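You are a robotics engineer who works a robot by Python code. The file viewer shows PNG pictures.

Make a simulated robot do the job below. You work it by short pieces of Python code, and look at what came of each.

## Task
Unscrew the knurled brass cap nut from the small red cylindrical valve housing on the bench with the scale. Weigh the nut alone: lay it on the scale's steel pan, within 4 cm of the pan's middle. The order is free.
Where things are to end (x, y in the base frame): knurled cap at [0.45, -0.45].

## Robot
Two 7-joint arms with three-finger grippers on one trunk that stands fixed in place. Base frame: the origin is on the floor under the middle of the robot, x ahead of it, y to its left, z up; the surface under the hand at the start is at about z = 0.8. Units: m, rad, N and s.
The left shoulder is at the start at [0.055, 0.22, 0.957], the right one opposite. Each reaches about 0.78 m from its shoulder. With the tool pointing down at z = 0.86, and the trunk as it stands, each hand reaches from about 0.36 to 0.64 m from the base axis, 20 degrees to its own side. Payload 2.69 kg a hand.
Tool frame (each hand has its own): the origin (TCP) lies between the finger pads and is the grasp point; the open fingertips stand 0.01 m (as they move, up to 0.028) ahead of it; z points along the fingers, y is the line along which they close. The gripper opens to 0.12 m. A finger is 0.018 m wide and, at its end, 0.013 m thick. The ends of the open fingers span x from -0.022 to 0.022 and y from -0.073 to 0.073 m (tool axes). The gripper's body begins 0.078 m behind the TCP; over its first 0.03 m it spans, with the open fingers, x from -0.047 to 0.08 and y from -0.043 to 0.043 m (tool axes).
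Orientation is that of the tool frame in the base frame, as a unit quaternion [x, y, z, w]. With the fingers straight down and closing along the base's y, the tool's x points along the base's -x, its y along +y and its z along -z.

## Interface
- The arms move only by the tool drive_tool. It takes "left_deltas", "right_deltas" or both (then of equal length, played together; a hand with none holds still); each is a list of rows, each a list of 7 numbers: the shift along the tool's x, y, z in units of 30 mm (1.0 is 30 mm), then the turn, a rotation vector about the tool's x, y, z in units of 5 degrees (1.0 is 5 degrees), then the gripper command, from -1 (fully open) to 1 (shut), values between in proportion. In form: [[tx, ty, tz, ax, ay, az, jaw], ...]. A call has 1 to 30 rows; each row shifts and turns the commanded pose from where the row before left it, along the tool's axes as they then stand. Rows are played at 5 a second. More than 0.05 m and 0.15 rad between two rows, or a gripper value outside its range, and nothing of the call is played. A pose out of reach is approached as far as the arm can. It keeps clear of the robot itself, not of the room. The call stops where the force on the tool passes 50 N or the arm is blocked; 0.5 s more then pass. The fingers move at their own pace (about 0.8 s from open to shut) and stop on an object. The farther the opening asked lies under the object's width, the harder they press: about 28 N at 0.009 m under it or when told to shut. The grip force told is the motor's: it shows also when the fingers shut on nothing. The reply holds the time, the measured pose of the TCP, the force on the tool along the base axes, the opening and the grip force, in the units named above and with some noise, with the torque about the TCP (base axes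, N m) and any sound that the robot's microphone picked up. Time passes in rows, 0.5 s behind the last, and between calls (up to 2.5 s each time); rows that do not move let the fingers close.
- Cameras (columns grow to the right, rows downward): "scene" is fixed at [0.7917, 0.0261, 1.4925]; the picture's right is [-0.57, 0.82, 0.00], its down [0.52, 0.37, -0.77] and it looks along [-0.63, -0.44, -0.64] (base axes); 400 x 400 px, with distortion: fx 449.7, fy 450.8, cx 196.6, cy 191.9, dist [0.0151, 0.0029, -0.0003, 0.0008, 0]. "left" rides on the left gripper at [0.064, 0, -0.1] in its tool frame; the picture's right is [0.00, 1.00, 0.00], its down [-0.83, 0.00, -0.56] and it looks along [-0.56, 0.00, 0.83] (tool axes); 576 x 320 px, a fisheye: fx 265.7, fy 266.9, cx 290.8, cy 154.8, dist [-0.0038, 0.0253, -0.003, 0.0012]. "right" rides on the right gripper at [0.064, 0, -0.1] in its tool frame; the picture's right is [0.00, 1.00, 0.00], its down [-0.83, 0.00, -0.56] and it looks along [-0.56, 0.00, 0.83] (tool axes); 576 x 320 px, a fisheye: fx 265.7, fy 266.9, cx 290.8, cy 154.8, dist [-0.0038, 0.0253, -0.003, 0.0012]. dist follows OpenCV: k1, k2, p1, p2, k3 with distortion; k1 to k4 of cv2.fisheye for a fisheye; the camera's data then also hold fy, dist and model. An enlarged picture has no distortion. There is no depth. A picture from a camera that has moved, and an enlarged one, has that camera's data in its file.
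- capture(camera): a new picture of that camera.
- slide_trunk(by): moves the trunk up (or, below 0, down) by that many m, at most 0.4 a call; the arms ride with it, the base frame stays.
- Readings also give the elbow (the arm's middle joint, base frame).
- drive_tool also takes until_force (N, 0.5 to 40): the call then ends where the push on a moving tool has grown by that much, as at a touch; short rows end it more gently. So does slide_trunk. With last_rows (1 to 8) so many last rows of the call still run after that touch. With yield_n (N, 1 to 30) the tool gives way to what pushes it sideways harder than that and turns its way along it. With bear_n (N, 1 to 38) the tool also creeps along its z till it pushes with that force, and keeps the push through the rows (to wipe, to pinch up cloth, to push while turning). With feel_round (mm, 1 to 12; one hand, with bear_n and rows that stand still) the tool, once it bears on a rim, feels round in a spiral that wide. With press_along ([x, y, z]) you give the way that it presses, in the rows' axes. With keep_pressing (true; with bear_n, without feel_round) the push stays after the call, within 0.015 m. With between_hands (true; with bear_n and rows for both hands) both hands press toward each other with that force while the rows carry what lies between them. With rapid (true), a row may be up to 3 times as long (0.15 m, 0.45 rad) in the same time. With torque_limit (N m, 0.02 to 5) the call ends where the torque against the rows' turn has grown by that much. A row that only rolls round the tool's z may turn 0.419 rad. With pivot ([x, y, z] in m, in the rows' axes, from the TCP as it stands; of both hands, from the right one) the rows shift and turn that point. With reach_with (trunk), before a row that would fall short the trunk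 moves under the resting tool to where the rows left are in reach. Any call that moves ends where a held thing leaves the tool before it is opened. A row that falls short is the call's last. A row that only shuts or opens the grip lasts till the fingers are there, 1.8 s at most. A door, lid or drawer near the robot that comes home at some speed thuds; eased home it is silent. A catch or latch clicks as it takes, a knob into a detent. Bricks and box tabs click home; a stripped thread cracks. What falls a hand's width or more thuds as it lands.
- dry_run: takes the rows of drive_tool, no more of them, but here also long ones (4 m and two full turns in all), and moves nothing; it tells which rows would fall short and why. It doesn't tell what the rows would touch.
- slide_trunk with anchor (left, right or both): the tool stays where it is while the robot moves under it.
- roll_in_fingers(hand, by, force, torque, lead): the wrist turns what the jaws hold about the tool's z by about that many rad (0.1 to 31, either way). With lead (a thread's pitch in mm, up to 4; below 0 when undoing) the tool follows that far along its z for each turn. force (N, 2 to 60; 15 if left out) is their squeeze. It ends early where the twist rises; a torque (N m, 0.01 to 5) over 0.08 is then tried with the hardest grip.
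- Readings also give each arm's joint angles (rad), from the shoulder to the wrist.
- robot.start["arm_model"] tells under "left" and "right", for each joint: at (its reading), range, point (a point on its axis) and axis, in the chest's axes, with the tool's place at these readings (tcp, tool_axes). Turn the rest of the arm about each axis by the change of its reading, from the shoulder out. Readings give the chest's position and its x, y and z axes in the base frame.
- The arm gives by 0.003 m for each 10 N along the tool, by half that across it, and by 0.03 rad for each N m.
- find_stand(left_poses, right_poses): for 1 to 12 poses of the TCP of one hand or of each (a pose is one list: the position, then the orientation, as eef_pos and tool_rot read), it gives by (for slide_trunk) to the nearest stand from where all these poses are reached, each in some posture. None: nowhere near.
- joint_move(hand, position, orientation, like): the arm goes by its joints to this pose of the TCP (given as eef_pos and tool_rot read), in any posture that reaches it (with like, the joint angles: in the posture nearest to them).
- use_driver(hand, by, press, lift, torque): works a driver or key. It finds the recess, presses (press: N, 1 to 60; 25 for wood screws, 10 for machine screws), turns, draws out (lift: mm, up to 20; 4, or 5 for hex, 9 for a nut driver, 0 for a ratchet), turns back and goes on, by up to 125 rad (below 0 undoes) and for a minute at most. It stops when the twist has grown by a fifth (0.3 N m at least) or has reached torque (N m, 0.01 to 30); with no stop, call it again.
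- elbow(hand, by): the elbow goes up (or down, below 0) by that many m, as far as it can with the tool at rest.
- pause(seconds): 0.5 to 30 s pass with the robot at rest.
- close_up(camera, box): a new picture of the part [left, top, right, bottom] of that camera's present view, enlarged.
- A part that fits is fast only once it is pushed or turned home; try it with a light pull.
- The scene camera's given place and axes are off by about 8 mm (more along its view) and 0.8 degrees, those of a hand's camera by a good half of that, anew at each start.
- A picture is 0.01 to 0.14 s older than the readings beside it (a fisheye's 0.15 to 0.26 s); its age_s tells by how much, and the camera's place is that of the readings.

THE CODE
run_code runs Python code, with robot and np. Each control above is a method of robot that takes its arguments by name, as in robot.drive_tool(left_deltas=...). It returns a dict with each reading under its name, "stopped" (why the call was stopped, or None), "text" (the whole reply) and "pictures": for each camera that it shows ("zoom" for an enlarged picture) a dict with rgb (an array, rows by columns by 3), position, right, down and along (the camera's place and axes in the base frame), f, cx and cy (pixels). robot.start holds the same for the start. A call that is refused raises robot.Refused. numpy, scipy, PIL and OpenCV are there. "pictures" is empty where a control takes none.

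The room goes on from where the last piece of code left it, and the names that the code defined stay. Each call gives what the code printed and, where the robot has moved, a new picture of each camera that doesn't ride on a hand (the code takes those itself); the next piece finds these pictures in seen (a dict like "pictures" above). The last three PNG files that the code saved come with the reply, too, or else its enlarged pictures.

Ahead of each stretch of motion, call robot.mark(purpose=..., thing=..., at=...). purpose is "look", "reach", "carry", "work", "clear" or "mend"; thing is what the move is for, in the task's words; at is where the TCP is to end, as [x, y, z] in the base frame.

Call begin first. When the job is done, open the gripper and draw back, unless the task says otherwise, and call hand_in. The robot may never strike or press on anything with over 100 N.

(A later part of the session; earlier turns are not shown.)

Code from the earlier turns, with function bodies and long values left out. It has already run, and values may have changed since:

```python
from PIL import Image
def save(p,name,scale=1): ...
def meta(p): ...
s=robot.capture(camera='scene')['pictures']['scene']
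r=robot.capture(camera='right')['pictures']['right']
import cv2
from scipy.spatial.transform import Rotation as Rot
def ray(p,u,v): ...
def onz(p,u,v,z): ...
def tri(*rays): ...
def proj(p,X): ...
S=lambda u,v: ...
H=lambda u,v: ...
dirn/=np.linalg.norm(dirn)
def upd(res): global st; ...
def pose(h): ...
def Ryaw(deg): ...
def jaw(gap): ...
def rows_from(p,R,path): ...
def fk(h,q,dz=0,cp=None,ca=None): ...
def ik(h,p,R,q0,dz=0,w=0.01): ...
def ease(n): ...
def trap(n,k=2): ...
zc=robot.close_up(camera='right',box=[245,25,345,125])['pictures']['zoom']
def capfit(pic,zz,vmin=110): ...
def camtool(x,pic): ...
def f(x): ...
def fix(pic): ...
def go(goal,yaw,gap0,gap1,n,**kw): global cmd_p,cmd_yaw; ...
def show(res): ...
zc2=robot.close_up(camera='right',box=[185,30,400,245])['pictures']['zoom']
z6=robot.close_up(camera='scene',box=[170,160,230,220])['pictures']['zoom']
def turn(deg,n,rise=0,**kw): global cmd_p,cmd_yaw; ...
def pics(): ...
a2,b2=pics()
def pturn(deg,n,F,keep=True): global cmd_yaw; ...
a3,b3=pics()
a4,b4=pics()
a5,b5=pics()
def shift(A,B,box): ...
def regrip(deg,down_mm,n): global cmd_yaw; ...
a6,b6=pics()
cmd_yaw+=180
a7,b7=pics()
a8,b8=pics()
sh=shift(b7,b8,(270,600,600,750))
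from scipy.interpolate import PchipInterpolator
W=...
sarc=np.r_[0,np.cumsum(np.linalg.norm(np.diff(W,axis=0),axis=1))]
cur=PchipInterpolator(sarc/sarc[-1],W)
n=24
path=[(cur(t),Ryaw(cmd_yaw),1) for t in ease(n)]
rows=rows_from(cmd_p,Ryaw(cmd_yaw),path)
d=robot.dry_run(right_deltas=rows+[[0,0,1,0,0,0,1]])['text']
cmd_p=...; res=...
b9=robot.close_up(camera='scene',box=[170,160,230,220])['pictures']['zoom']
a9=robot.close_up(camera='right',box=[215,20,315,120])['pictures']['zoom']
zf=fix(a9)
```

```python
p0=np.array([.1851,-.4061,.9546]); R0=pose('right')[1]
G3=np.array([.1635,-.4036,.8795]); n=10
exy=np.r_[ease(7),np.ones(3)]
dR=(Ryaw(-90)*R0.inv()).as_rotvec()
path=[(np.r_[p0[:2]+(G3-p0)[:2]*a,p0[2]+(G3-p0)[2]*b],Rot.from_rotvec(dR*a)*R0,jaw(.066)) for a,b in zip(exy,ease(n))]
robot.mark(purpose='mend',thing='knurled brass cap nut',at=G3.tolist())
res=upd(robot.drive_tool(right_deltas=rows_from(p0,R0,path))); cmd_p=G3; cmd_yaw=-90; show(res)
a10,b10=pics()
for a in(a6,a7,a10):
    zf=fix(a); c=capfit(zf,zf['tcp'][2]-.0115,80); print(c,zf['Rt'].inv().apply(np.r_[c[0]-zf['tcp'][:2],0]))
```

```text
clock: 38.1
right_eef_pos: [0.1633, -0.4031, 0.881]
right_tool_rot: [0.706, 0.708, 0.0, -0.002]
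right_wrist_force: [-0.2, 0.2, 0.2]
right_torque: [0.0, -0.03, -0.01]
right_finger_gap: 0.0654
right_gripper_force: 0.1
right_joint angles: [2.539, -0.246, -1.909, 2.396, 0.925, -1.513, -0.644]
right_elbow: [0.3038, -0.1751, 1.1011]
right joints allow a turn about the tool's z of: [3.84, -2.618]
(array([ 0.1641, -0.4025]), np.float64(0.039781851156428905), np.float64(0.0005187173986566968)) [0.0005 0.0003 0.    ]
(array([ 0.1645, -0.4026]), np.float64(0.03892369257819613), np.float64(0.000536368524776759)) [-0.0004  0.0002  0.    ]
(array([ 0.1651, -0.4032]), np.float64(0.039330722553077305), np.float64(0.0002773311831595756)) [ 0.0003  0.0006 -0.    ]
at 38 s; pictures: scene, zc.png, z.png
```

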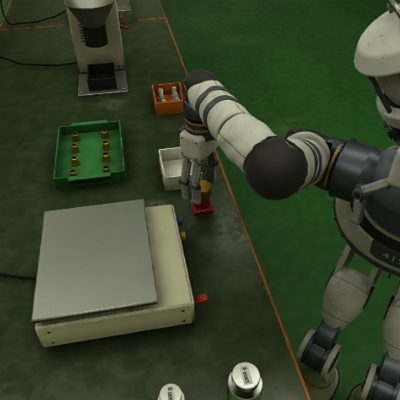

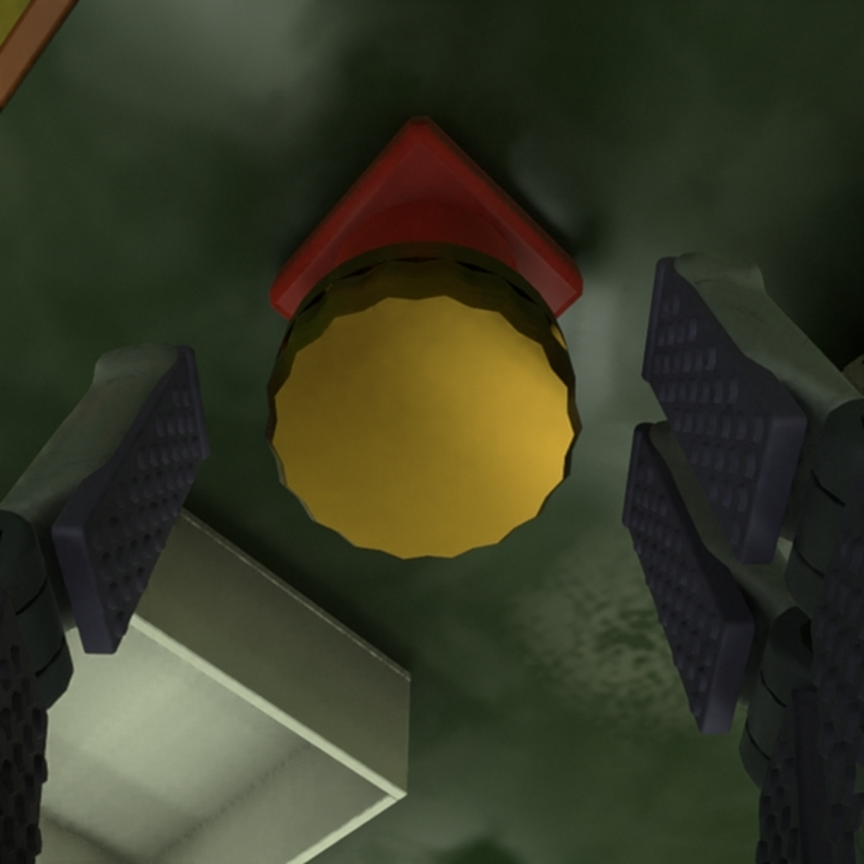

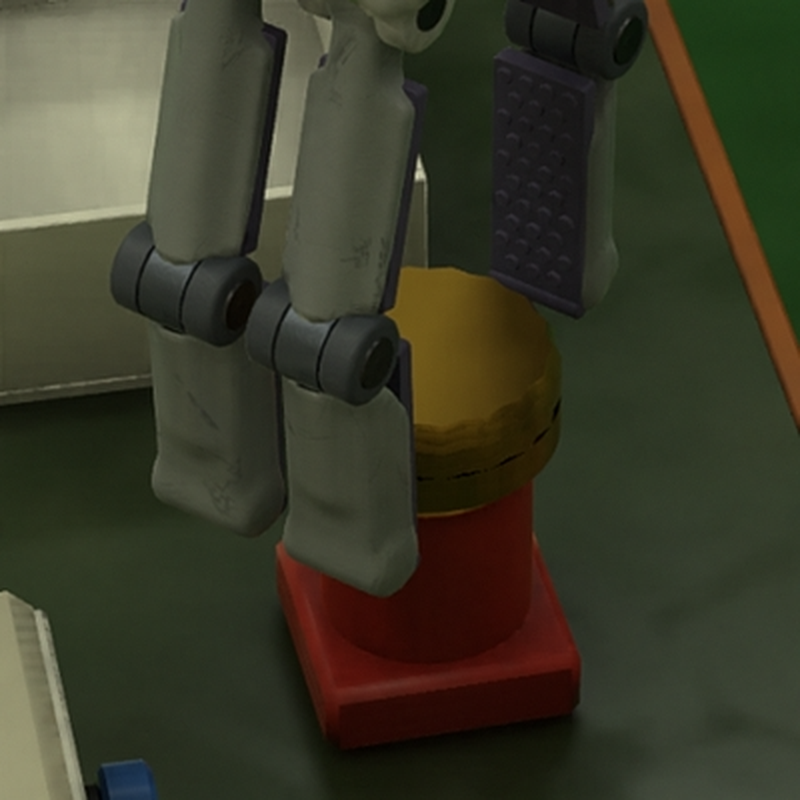

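```python
robot.mark(purpose='mend',thing='knurled brass cap nut',at=[.164,-.4032,.8875])
res=upd(robot.drive_tool(right_deltas=[[.2/30,.4/30,1.5/30,0,0,0,jaw(.054)],[0,0,0,0,0,0,1]])); show(res)
res=upd(robot.drive_tool(right_deltas=[[0,0,-d/30,0,0,0,1] for d in(1,2,2.5,2.5)],until_force=8)); show(res)
a11,b11=pics()
print('foot',shift(b10,b11,(270,620,600,750)),'cap',shift(b10,b11,(470,380,560,490)))
```

```text
clock: 39.5
right_eef_pos: [0.1637, -0.403, 0.8783]
right_tool_rot: [0.706, 0.708, 0.0, -0.002]
right_wrist_force: [0.5, 0.2, 0.0]
right_torque: [0.01, -0.03, 0.02]
right_finger_gap: 0.0443
right_gripper_force: 28.0
right_joint angles: [2.536, -0.25, -1.904, 2.4, 0.93, -1.511, -0.641]
right_elbow: [0.3076, -0.177, 1.0975]
right joints allow a turn about the tool's z of: [3.84, -2.618]
clock: 40.7
right_eef_pos: [0.164, -0.4039, 0.8866]
right_tool_rot: [0.707, 0.708, 0.0, -0.002]
right_wrist_force: [-0.8, -0.3, -1.8]
right_torque: [-0.02, 0.03, 0.01]
right_finger_gap: 0.0443
right_gripper_force: 28.0
right_joint angles: [2.552, -0.255, -1.922, 2.382, 0.904, -1.525, -0.63]
right_elbow: [0.3046, -0.1734, 1.0988]
right joints allow a turn about the tool's z of: [3.84, -2.618]
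foot (array([ -4.235 , -32.4025]), 0.954) cap (array([ -3.8785, -34.0275]), 0.906)
at 41 s; pictures: scene, zc.png, z.png
```

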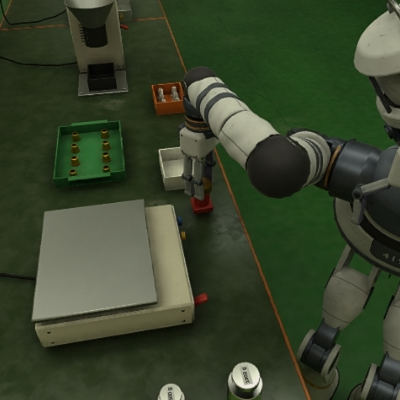

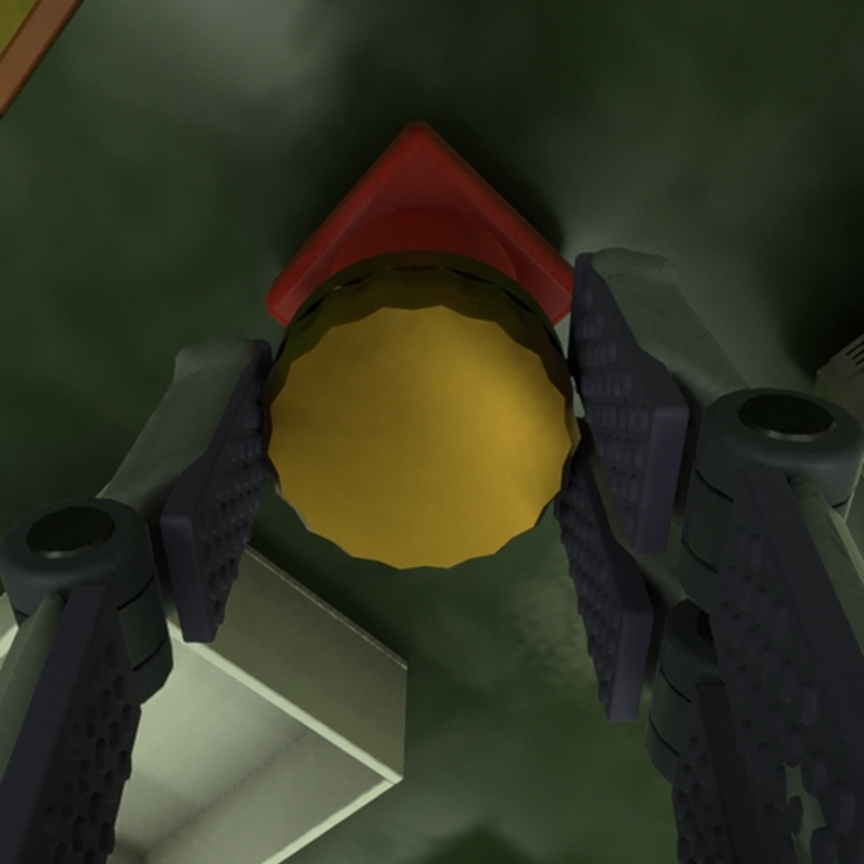

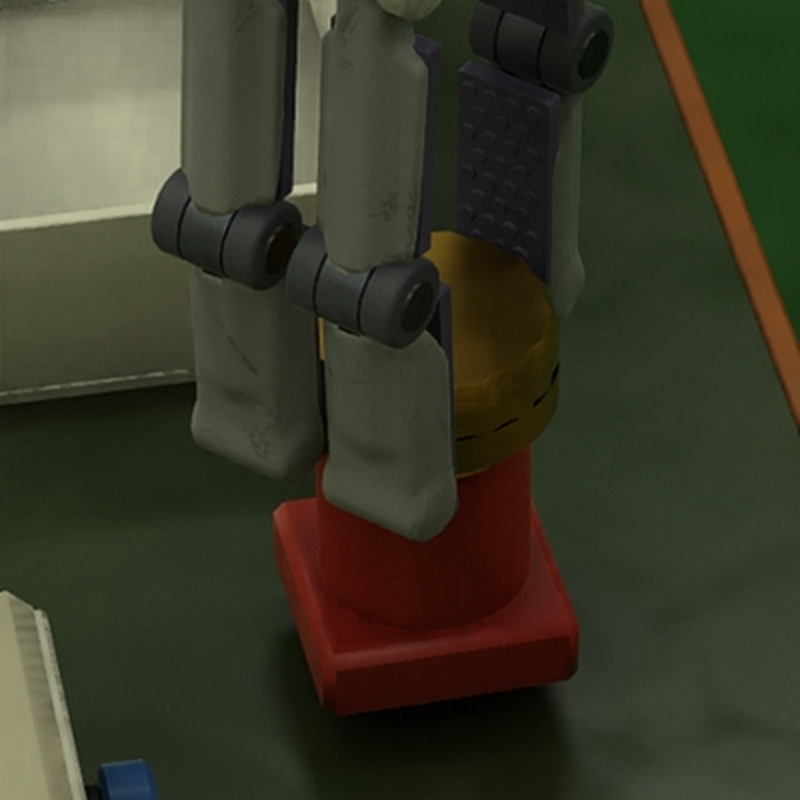

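```python
robot.mark(purpose='mend',thing='knurled brass cap nut',at=[.164,-.4035,.879])
res=upd(robot.drive_tool(right_deltas=[[0,0,d/30,0,0,0,1] for d in(2.5,3,2,1)],until_force=6)); show(res)
robot.mark(purpose='work',thing='knurled brass cap nut',at=[.164,-.4035,.879])
A=np.diff(np.r_[0,trap(11,1)])*115
res=upd(robot.drive_tool(right_deltas=[[0,0,0,0,0,0,1]]*2+[[0,0,0,0,0,-float(a)/5,1] for a in A],bear_n=7,keep_pressing=True)); cmd_yaw+=115; show(res)
a12,b12=pics()
print('foot',shift(b9,b12,(270,620,600,750)),'cap',shift(b9,b12,(340,440,540,500)))
```

```text
clock: 41.7
right_eef_pos: [0.1636, -0.4013, 0.8802]
right_tool_rot: [0.706, 0.708, 0.0, -0.002]
right_wrist_force: [0.6, -0.3, -0.7]
right_torque: [0.01, -0.01, -0.03]
right_finger_gap: 0.0443
right_gripper_force: 27.8
right_joint angles: [2.543, -0.253, -1.902, 2.403, 0.925, -1.506, -0.639]
right_elbow: [0.3068, -0.1729, 1.1021]
right joints allow a turn about the tool's z of: [3.84, -2.618]
clock: 44.8
right_eef_pos: [0.1617, -0.4023, 0.8789]
right_tool_rot: [-0.215, 0.977, -0.001, -0.001]
right_wrist_force: [-0.7, 0.0, 6.0]
right_still pressing with: 7
right_torque: [0.01, -0.04, -0.05]
right_finger_gap: 0.0443
right_gripper_force: 27.8
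right_joint angles: [2.981, -0.326, -1.569, 2.409, 0.719, -1.166, -2.332]
right_elbow: [0.228, -0.1558, 1.1843]
right joints allow a turn about the tool's z of: [5.934, -0.524]
foot (array([13.3316,  2.7103]), 0.715) cap (array([6.1355, 0.3893]), 0.851)
at 45 s; pictures: scene, zc.png, z.png
```

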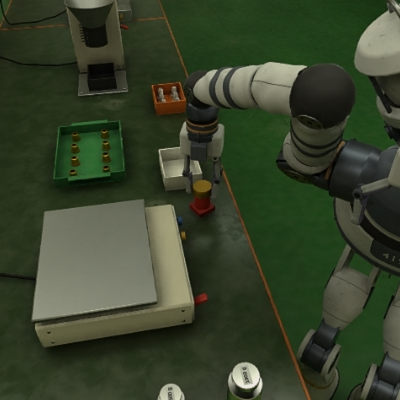

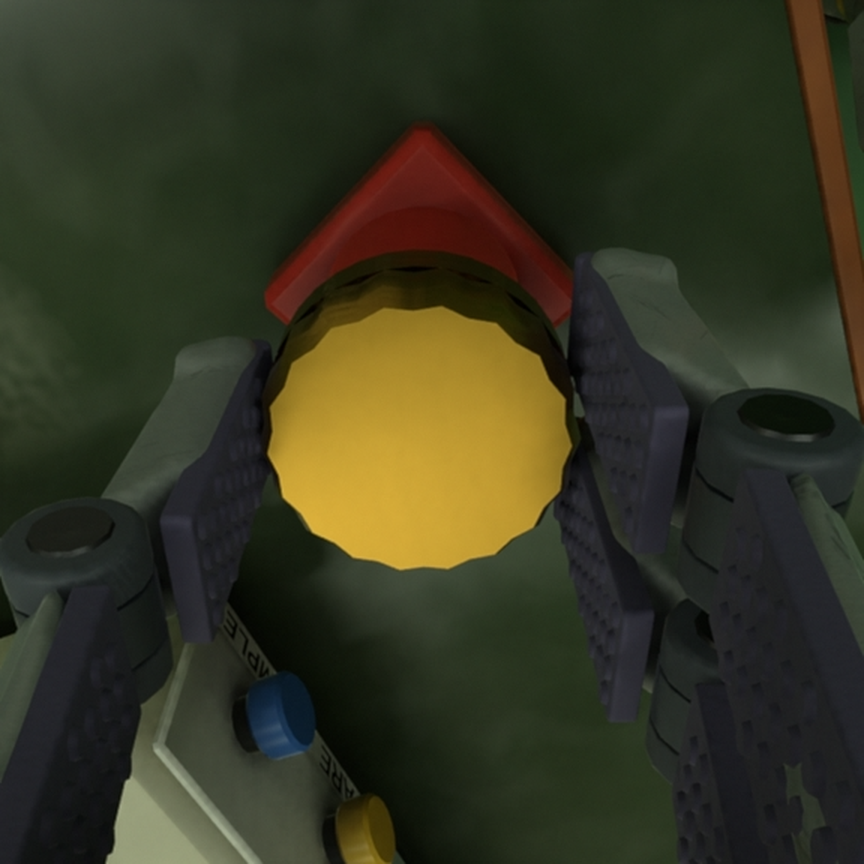

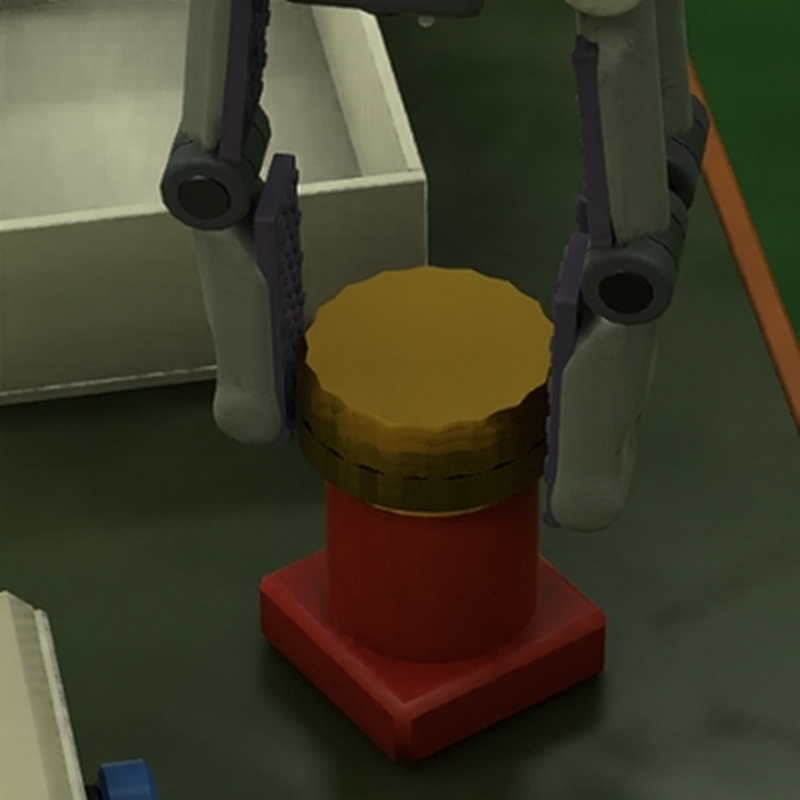

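```python
aN=robot.close_up(camera='right',box=[240,40,340,140])['pictures']['zoom']
def enh(pic,box,size=700):
    x0,y0,x1,y1=box; im=np.asarray(pic['rgb']).astype(np.float32)[y0:y1,x0:x1]
    m=(im[...,0]>1.6*im[...,1])&(im[...,0]>30)
    out=np.zeros_like(im)
    for c in range(3):
        lo,hi=np.percentile(im[...,c][m],[1,99.5]); out[...,c]=(im[...,c]-lo)/(hi-lo)*255
    return cv2.resize(np.clip(out,0,255).astype(np.uint8),(size,size),interpolation=cv2.INTER_CUBIC)
Image.fromarray(np.vstack([np.hstack([enh(zc,(110,50,430,370)),enh(zc2,(160,60,400,300))]),np.hstack([enh(a9,(170,60,500,390)),enh(aN,(0,0,576,576))])])).save('cmp.png')
Image.fromarray(np.vstack([np.hstack([enh(z6,(120,200,310,390)),enh(b4,(120,200,310,390))]),np.hstack([enh(b9,(120,200,310,390)),enh(b12,(120,200,310,390))])])).save('cmp2.png')
```

```text
at 45 s; pictures: cmp.png, cmp2.png
```

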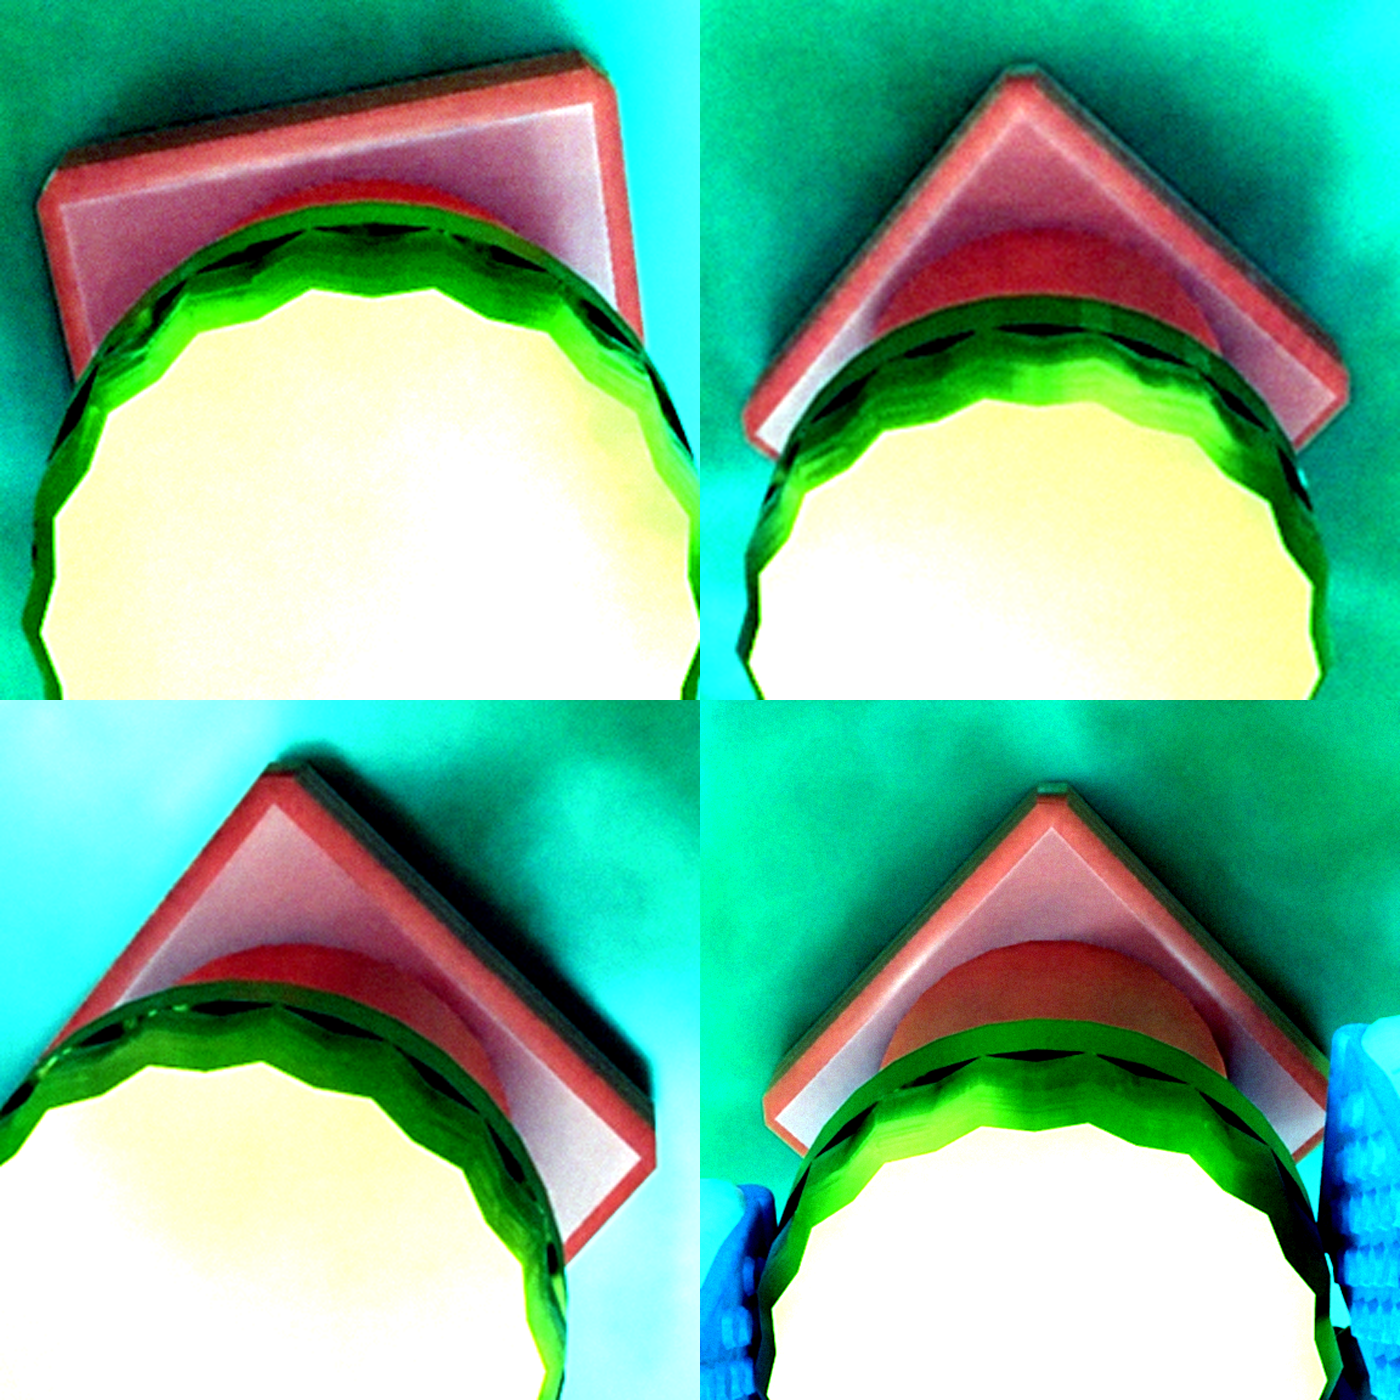

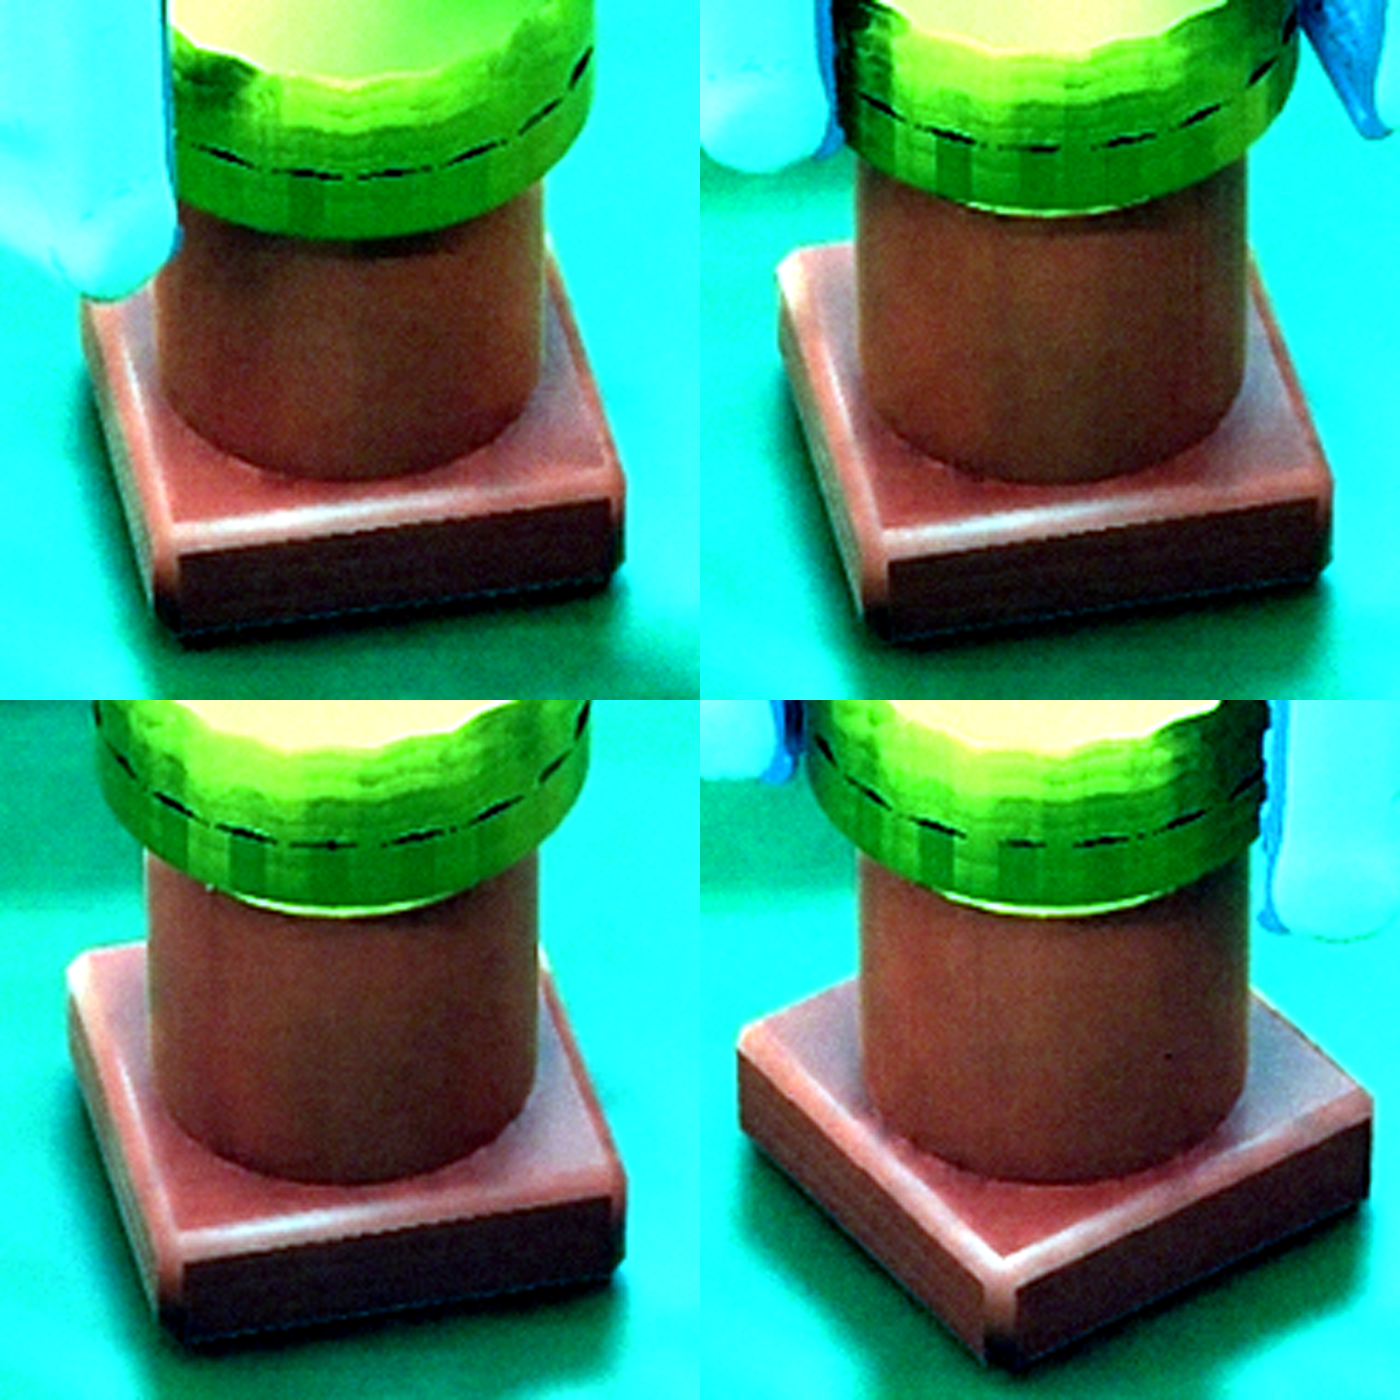

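```python
def footpose(pic,ref=b6):
    # warp both to the foot's top plane and fit a planar rigid motion on the near half
    zt=.8125; c=onz(z6,*H(430,363),.862); xs=np.arange(-150,150)*.00025
    out=[]
    for P_ in(ref,pic):
        U,V=np.meshgrid(xs,xs); X=np.array([c[0],c[1],zt])+U[...,None]*s['right']+V[...,None]*dirn
        uv=proj(P_,X.reshape(-1,3)).reshape(300,300,2).astype(np.float32)
        im=np.asarray(P_['rgb']).astype(np.float32); red=cv2.GaussianBlur((im[...,0]-im[...,1])/(im[...,0]+im[...,1]+10),(0,0),1)
        out.append(cv2.remap(red,uv[...,0],uv[...,1],cv2.INTER_LINEAR))
    W=np.array([[1,0,0],[0,1,150]],np.float32)
    cc,W=cv2.findTransformECC(out[0][150:].copy(),out[1],W,cv2.MOTION_EUCLIDEAN,(3,200,1e-7),None,3)
    ctr=W@np.array([150,0,1])-150
    return round(-np.degrees(np.arctan2(W[1,0],W[0,0])),2),(ctr*.25).round(2),round(cc,3)
for nm,b in dict(z6=z6,b2=b2,b3=b3,b4=b4,b5=b5,b6=b6,b7=b7,b8=b8,b9=b9,b10=b10).items():
    try: cs=shift(b6,b,(470,380,575,500))
    except Exception as e: cs=None
    print(nm,footpose(b),cs)
im=np.vstack([np.hstack([np.asarray(b['rgb'])[200:280,190:290] for b in row]) for row in((b4,b5,b6),(b7,b8,b9),(b10,b11,b12))]); Image.fromarray(np.clip(im*2.2,0,255).astype(np.uint8)).resize((1500,1200),Image.LANCZOS).save('cmp.png')
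```

```text
z6 (np.float32(-1.77), array([ 0.3 , -0.68]), 0.999) (array([-3.3261, 18.123 ]), 0.829)
b2 (np.float32(-1.15), array([ 0.49, -0.31]), 0.999) (array([ 3.2471, 14.57  ]), 0.811)
b3 (np.float32(-0.83), array([ 0.44, -0.34]), 0.999) (array([32.1943,  3.1782]), 0.558)
b4 (np.float32(-0.47), array([ 0.33, -0.17]), 0.999) (array([-0.2772, -2.1889]), 0.702)
b5 (np.float32(-0.3), array([ 0.46, -0.99]), 0.999) (array([-8.8989, -2.7679]), 0.7)
b6 (np.float32(0.0), array([-0.,  0.]), 1.0) (array([-0.1785,  0.1145]), 0.999)
b7 (np.float32(0.22), array([-0.09,  0.03]), 0.999) (array([-1.0022,  0.7028]), 0.795)
b8 (np.float32(0.29), array([-0.09,  0.09]), 0.999) (array([-0.3427, -9.2783]), 0.782)
b9 (np.float32(0.27), array([-0.57, -0.13]), 0.999) (array([-2.315 , -4.5681]), 0.778)
b10 (np.float32(1.15), array([-0.76,  0.42]), 0.992) (array([-2.9325, -2.9163]), 0.825)
at 45 s; pictures: cmp.png
```

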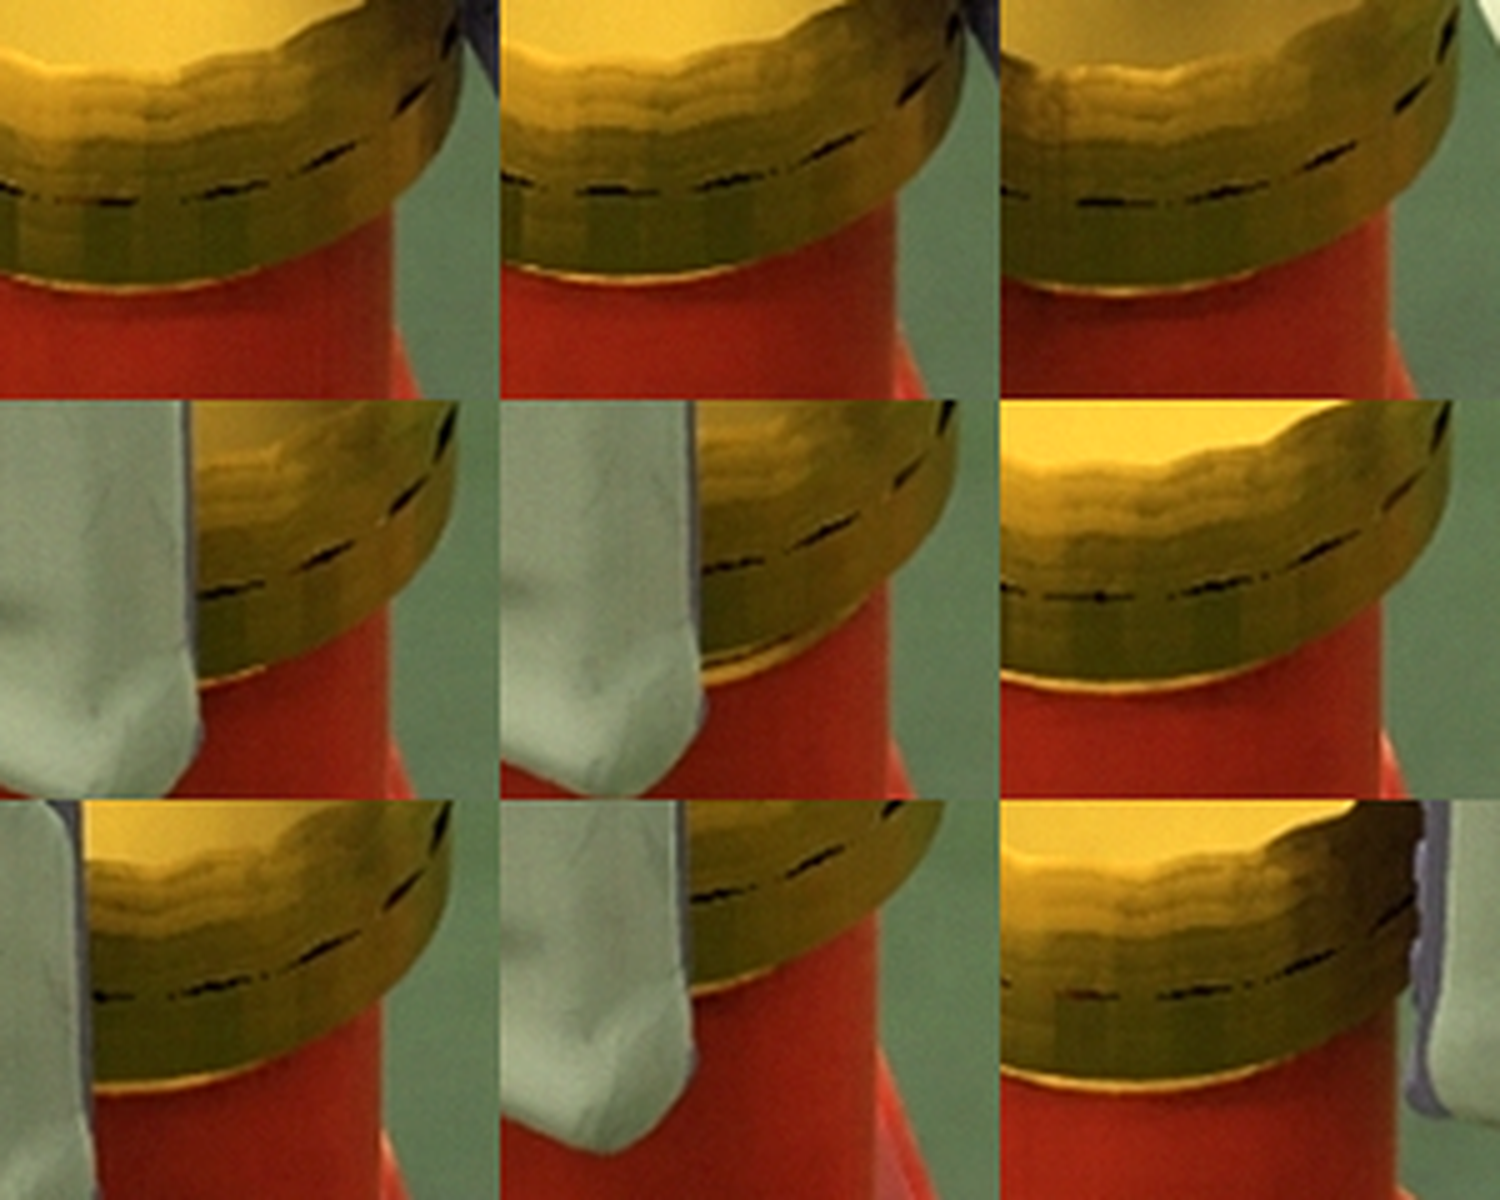

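```python
res=pturn(6,2,7)
a13,b13=pics()
print(footpose(b13,b12))
```

```text
clock: 45.6
right_eef_pos: [0.1618, -0.402, 0.8789]
right_tool_rot: [-0.266, 0.964, -0.001, 0.0]
right_wrist_force: [-0.8, -0.2, 6.3]
right_still pressing with: 7
right_torque: [0.03, 0.0, -0.04]
right_finger_gap: 0.0443
right_gripper_force: 28.2
right_joint angles: [2.981, -0.326, -1.569, 2.41, 0.719, -1.166, -2.438]
right_elbow: [0.228, -0.1558, 1.1843]
right joints allow a turn about the tool's z of: [6.109, -0.524]
yaw [-0.1105  0.0305 30.8519] 31
(np.float32(6.64), array([-1.15,  0.38]), 0.993)
at 46 s; pictures: scene, zc.png, z.png
```

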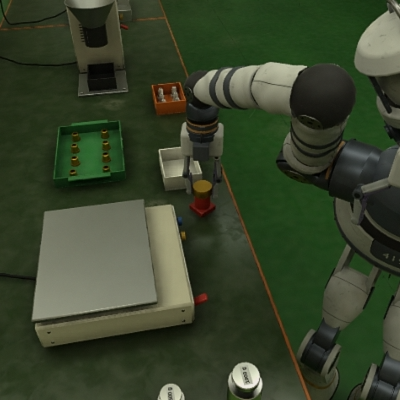

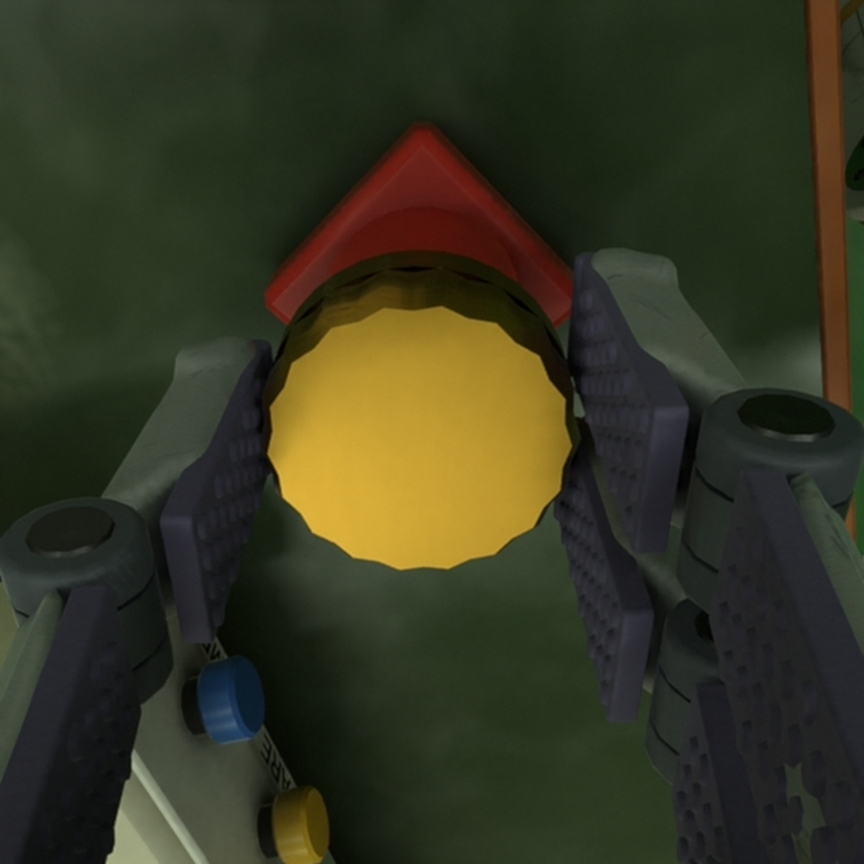

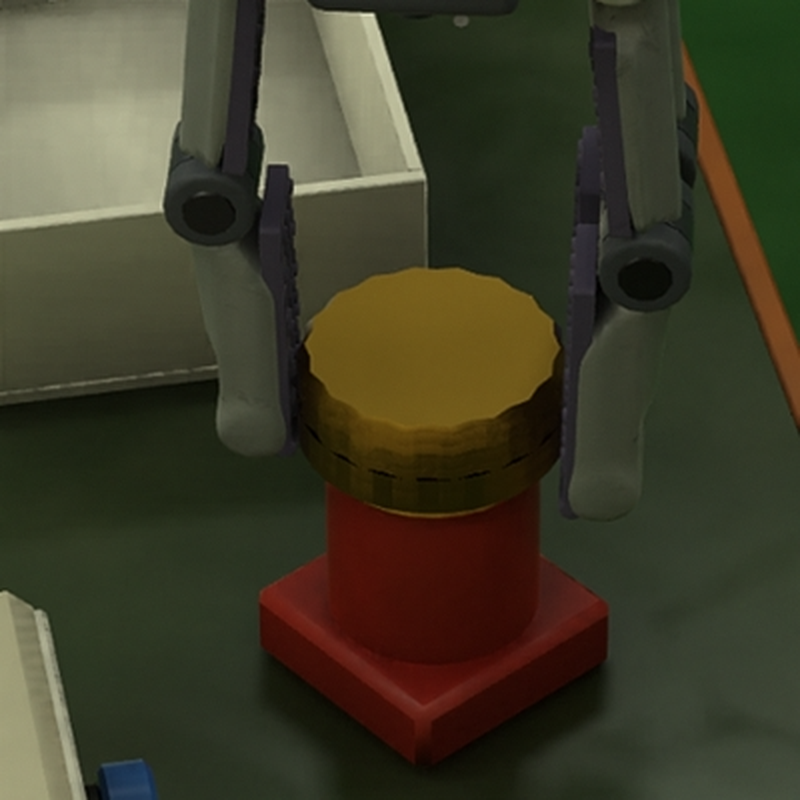

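```python
robot.mark(purpose='mend',thing='red valve housing',at=[.162,-.402,.8795])
A=np.diff(np.r_[0,trap(11,1)])*125
rows=[[0,0,-3.2/30,0,0,0,1]]+[[0,0,0,0,0,float(a)/5,1] for a in A]
res=upd(robot.drive_tool(right_deltas=rows)); cmd_yaw-=125; show(res)
a14,b14=pics()
try: print(footpose(b14,z6))
except Exception as e: print(e)
```

```text
clock: 48.5
right_eef_pos: [0.1617, -0.4023, 0.879]
right_tool_rot: [0.732, 0.681, -0.001, 0.0]
right_wrist_force: [0.3, -0.7, -1.2]
right_torque: [0.0, -0.01, 0.0]
right_finger_gap: 0.0443
right_gripper_force: 28.0
right_joint angles: [2.325, -0.161, -2.059, 2.407, 0.995, -1.705, -0.712]
right_elbow: [0.331, -0.1976, 1.0469]
right joints allow a turn about the tool's z of: [3.84, -2.618]
(np.float32(-3.88), array([1.04, 0.63]), 0.996)
at 49 s; pictures: scene, zc.png, z.png
```

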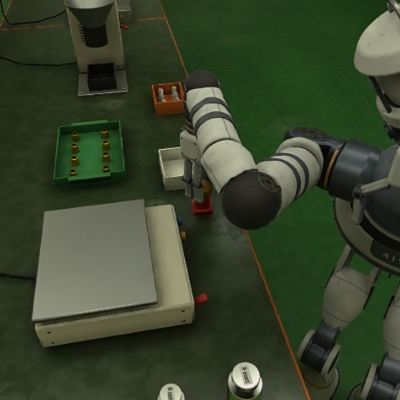

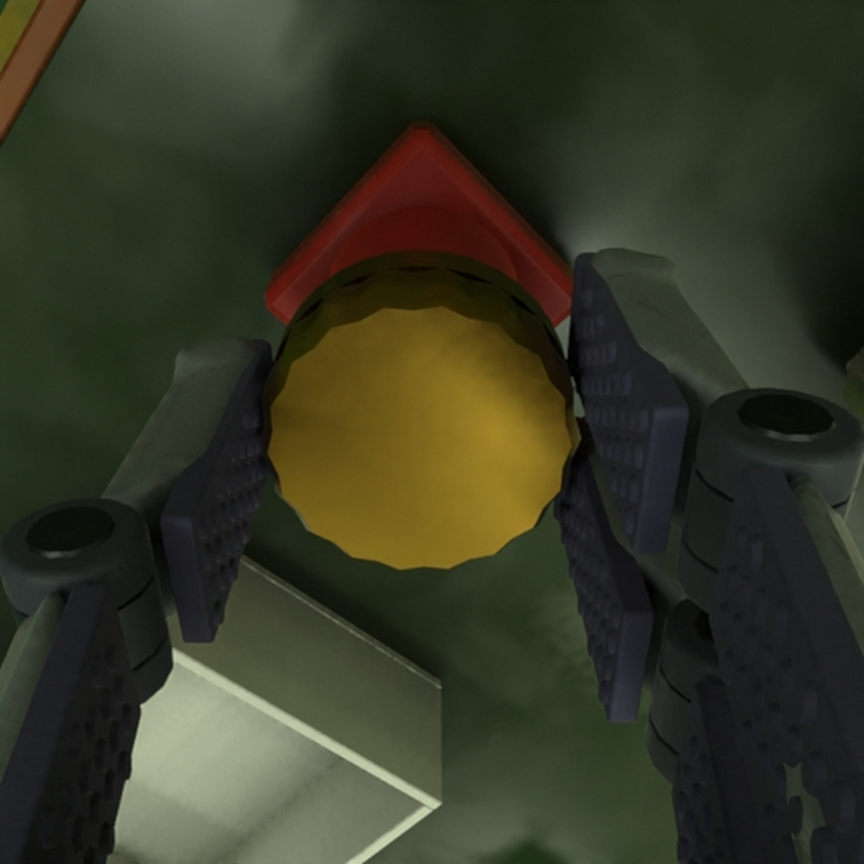

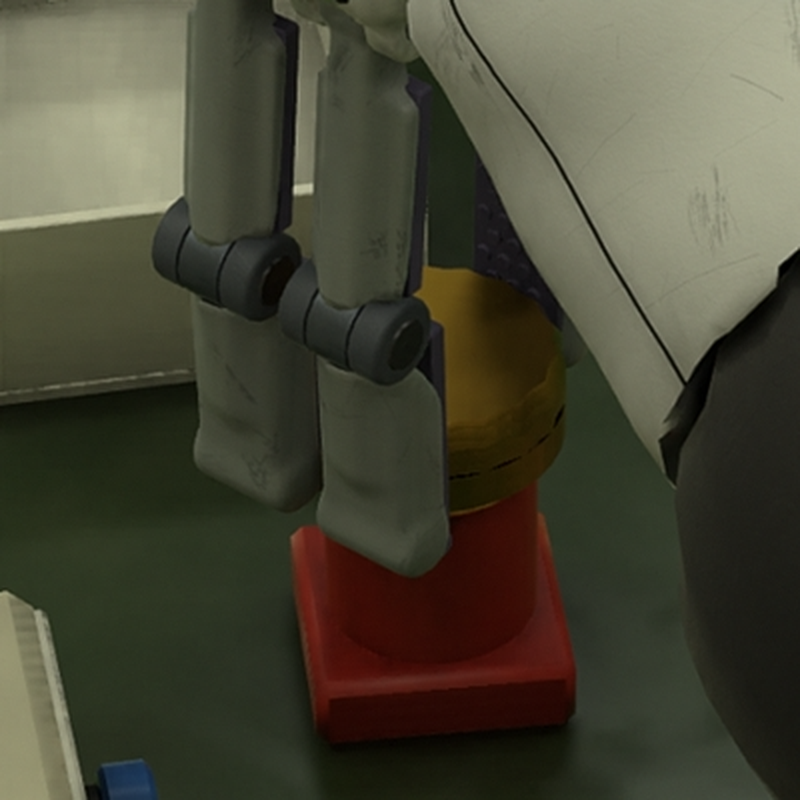

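```python
robot.mark(purpose='work',thing='knurled brass cap nut',at=[.162,-.402,.878])
rows=[[0,0,.5/30,0,0,0,1]]+[[0,0,0,0,0,0,1]]*4+[[0,0,0,0,0,-a/5,1] for a in(2,4,5,5,4)]
res=upd(robot.drive_tool(right_deltas=rows,bear_n=22,keep_pressing=True)); cmd_yaw+=20; show(res)
a15,b15=pics()
try: print(footpose(b15,z6))
except Exception as e: print(e)
```

```text
clock: 51.0
right_eef_pos: [0.1622, -0.4032, 0.8759]
right_tool_rot: [0.606, 0.796, -0.002, 0.001]
right_wrist_force: [0.6, 0.4, 19.5]
right_still pressing with: 22
right_torque: [-0.02, -0.04, -0.2]
right_finger_gap: 0.0443
right_gripper_force: 27.1
right_joint angles: [2.407, -0.201, -1.988, 2.416, 0.984, -1.613, -1.0]
right_elbow: [0.3235, -0.1866, 1.067]
right joints allow a turn about the tool's z of: [4.189, -2.269]
(np.float32(14.08), array([-2.28,  1.29]), 0.96)
at 51 s; pictures: scene, zc.png, z.png
```

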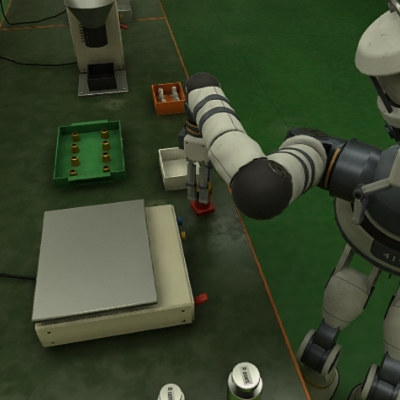

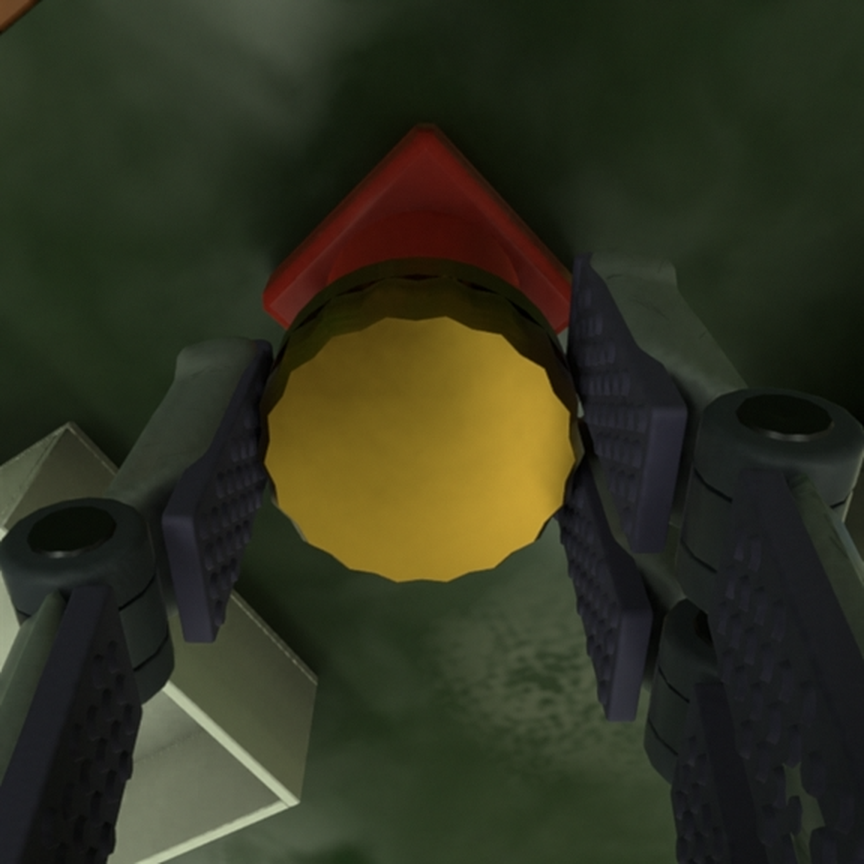

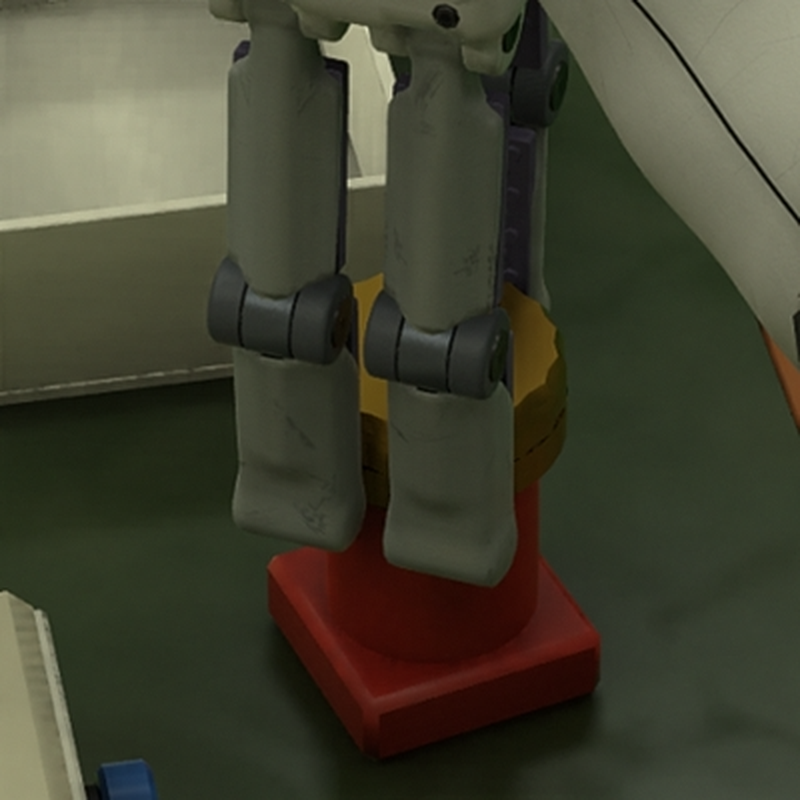

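```python
robot.mark(purpose='mend',thing='knurled brass cap nut',at=[.162,-.403,.876])
res=pturn(-20,5,12)
a16,b16=pics()
try: print(footpose(b16,b15),footpose(b16,z6))
except Exception as e: print(e)
```

```text
clock: 52.3
right_eef_pos: [0.1621, -0.4031, 0.8757]
right_tool_rot: [0.729, 0.684, -0.002, 0.001]
right_wrist_force: [0.6, -0.4, 10.9]
right_still pressing with: 12
right_torque: [0.11, 0.03, 0.01]
right_finger_gap: 0.0443
right_gripper_force: 27.0
right_joint angles: [2.358, -0.182, -2.023, 2.417, 0.998, -1.658, -0.698]
right_elbow: [0.3301, -0.1918, 1.0555]
right joints allow a turn about the tool's z of: [3.84, -2.618]
yaw [ -0.0733  -0.2456 -93.648 ] -94
(np.float32(0.77), array([-0.16,  0.24]), 0.996) (np.float32(15.51), array([-2.69,  1.18]), 0.964)
at 52 s; pictures: scene, zc.png, z.png
```

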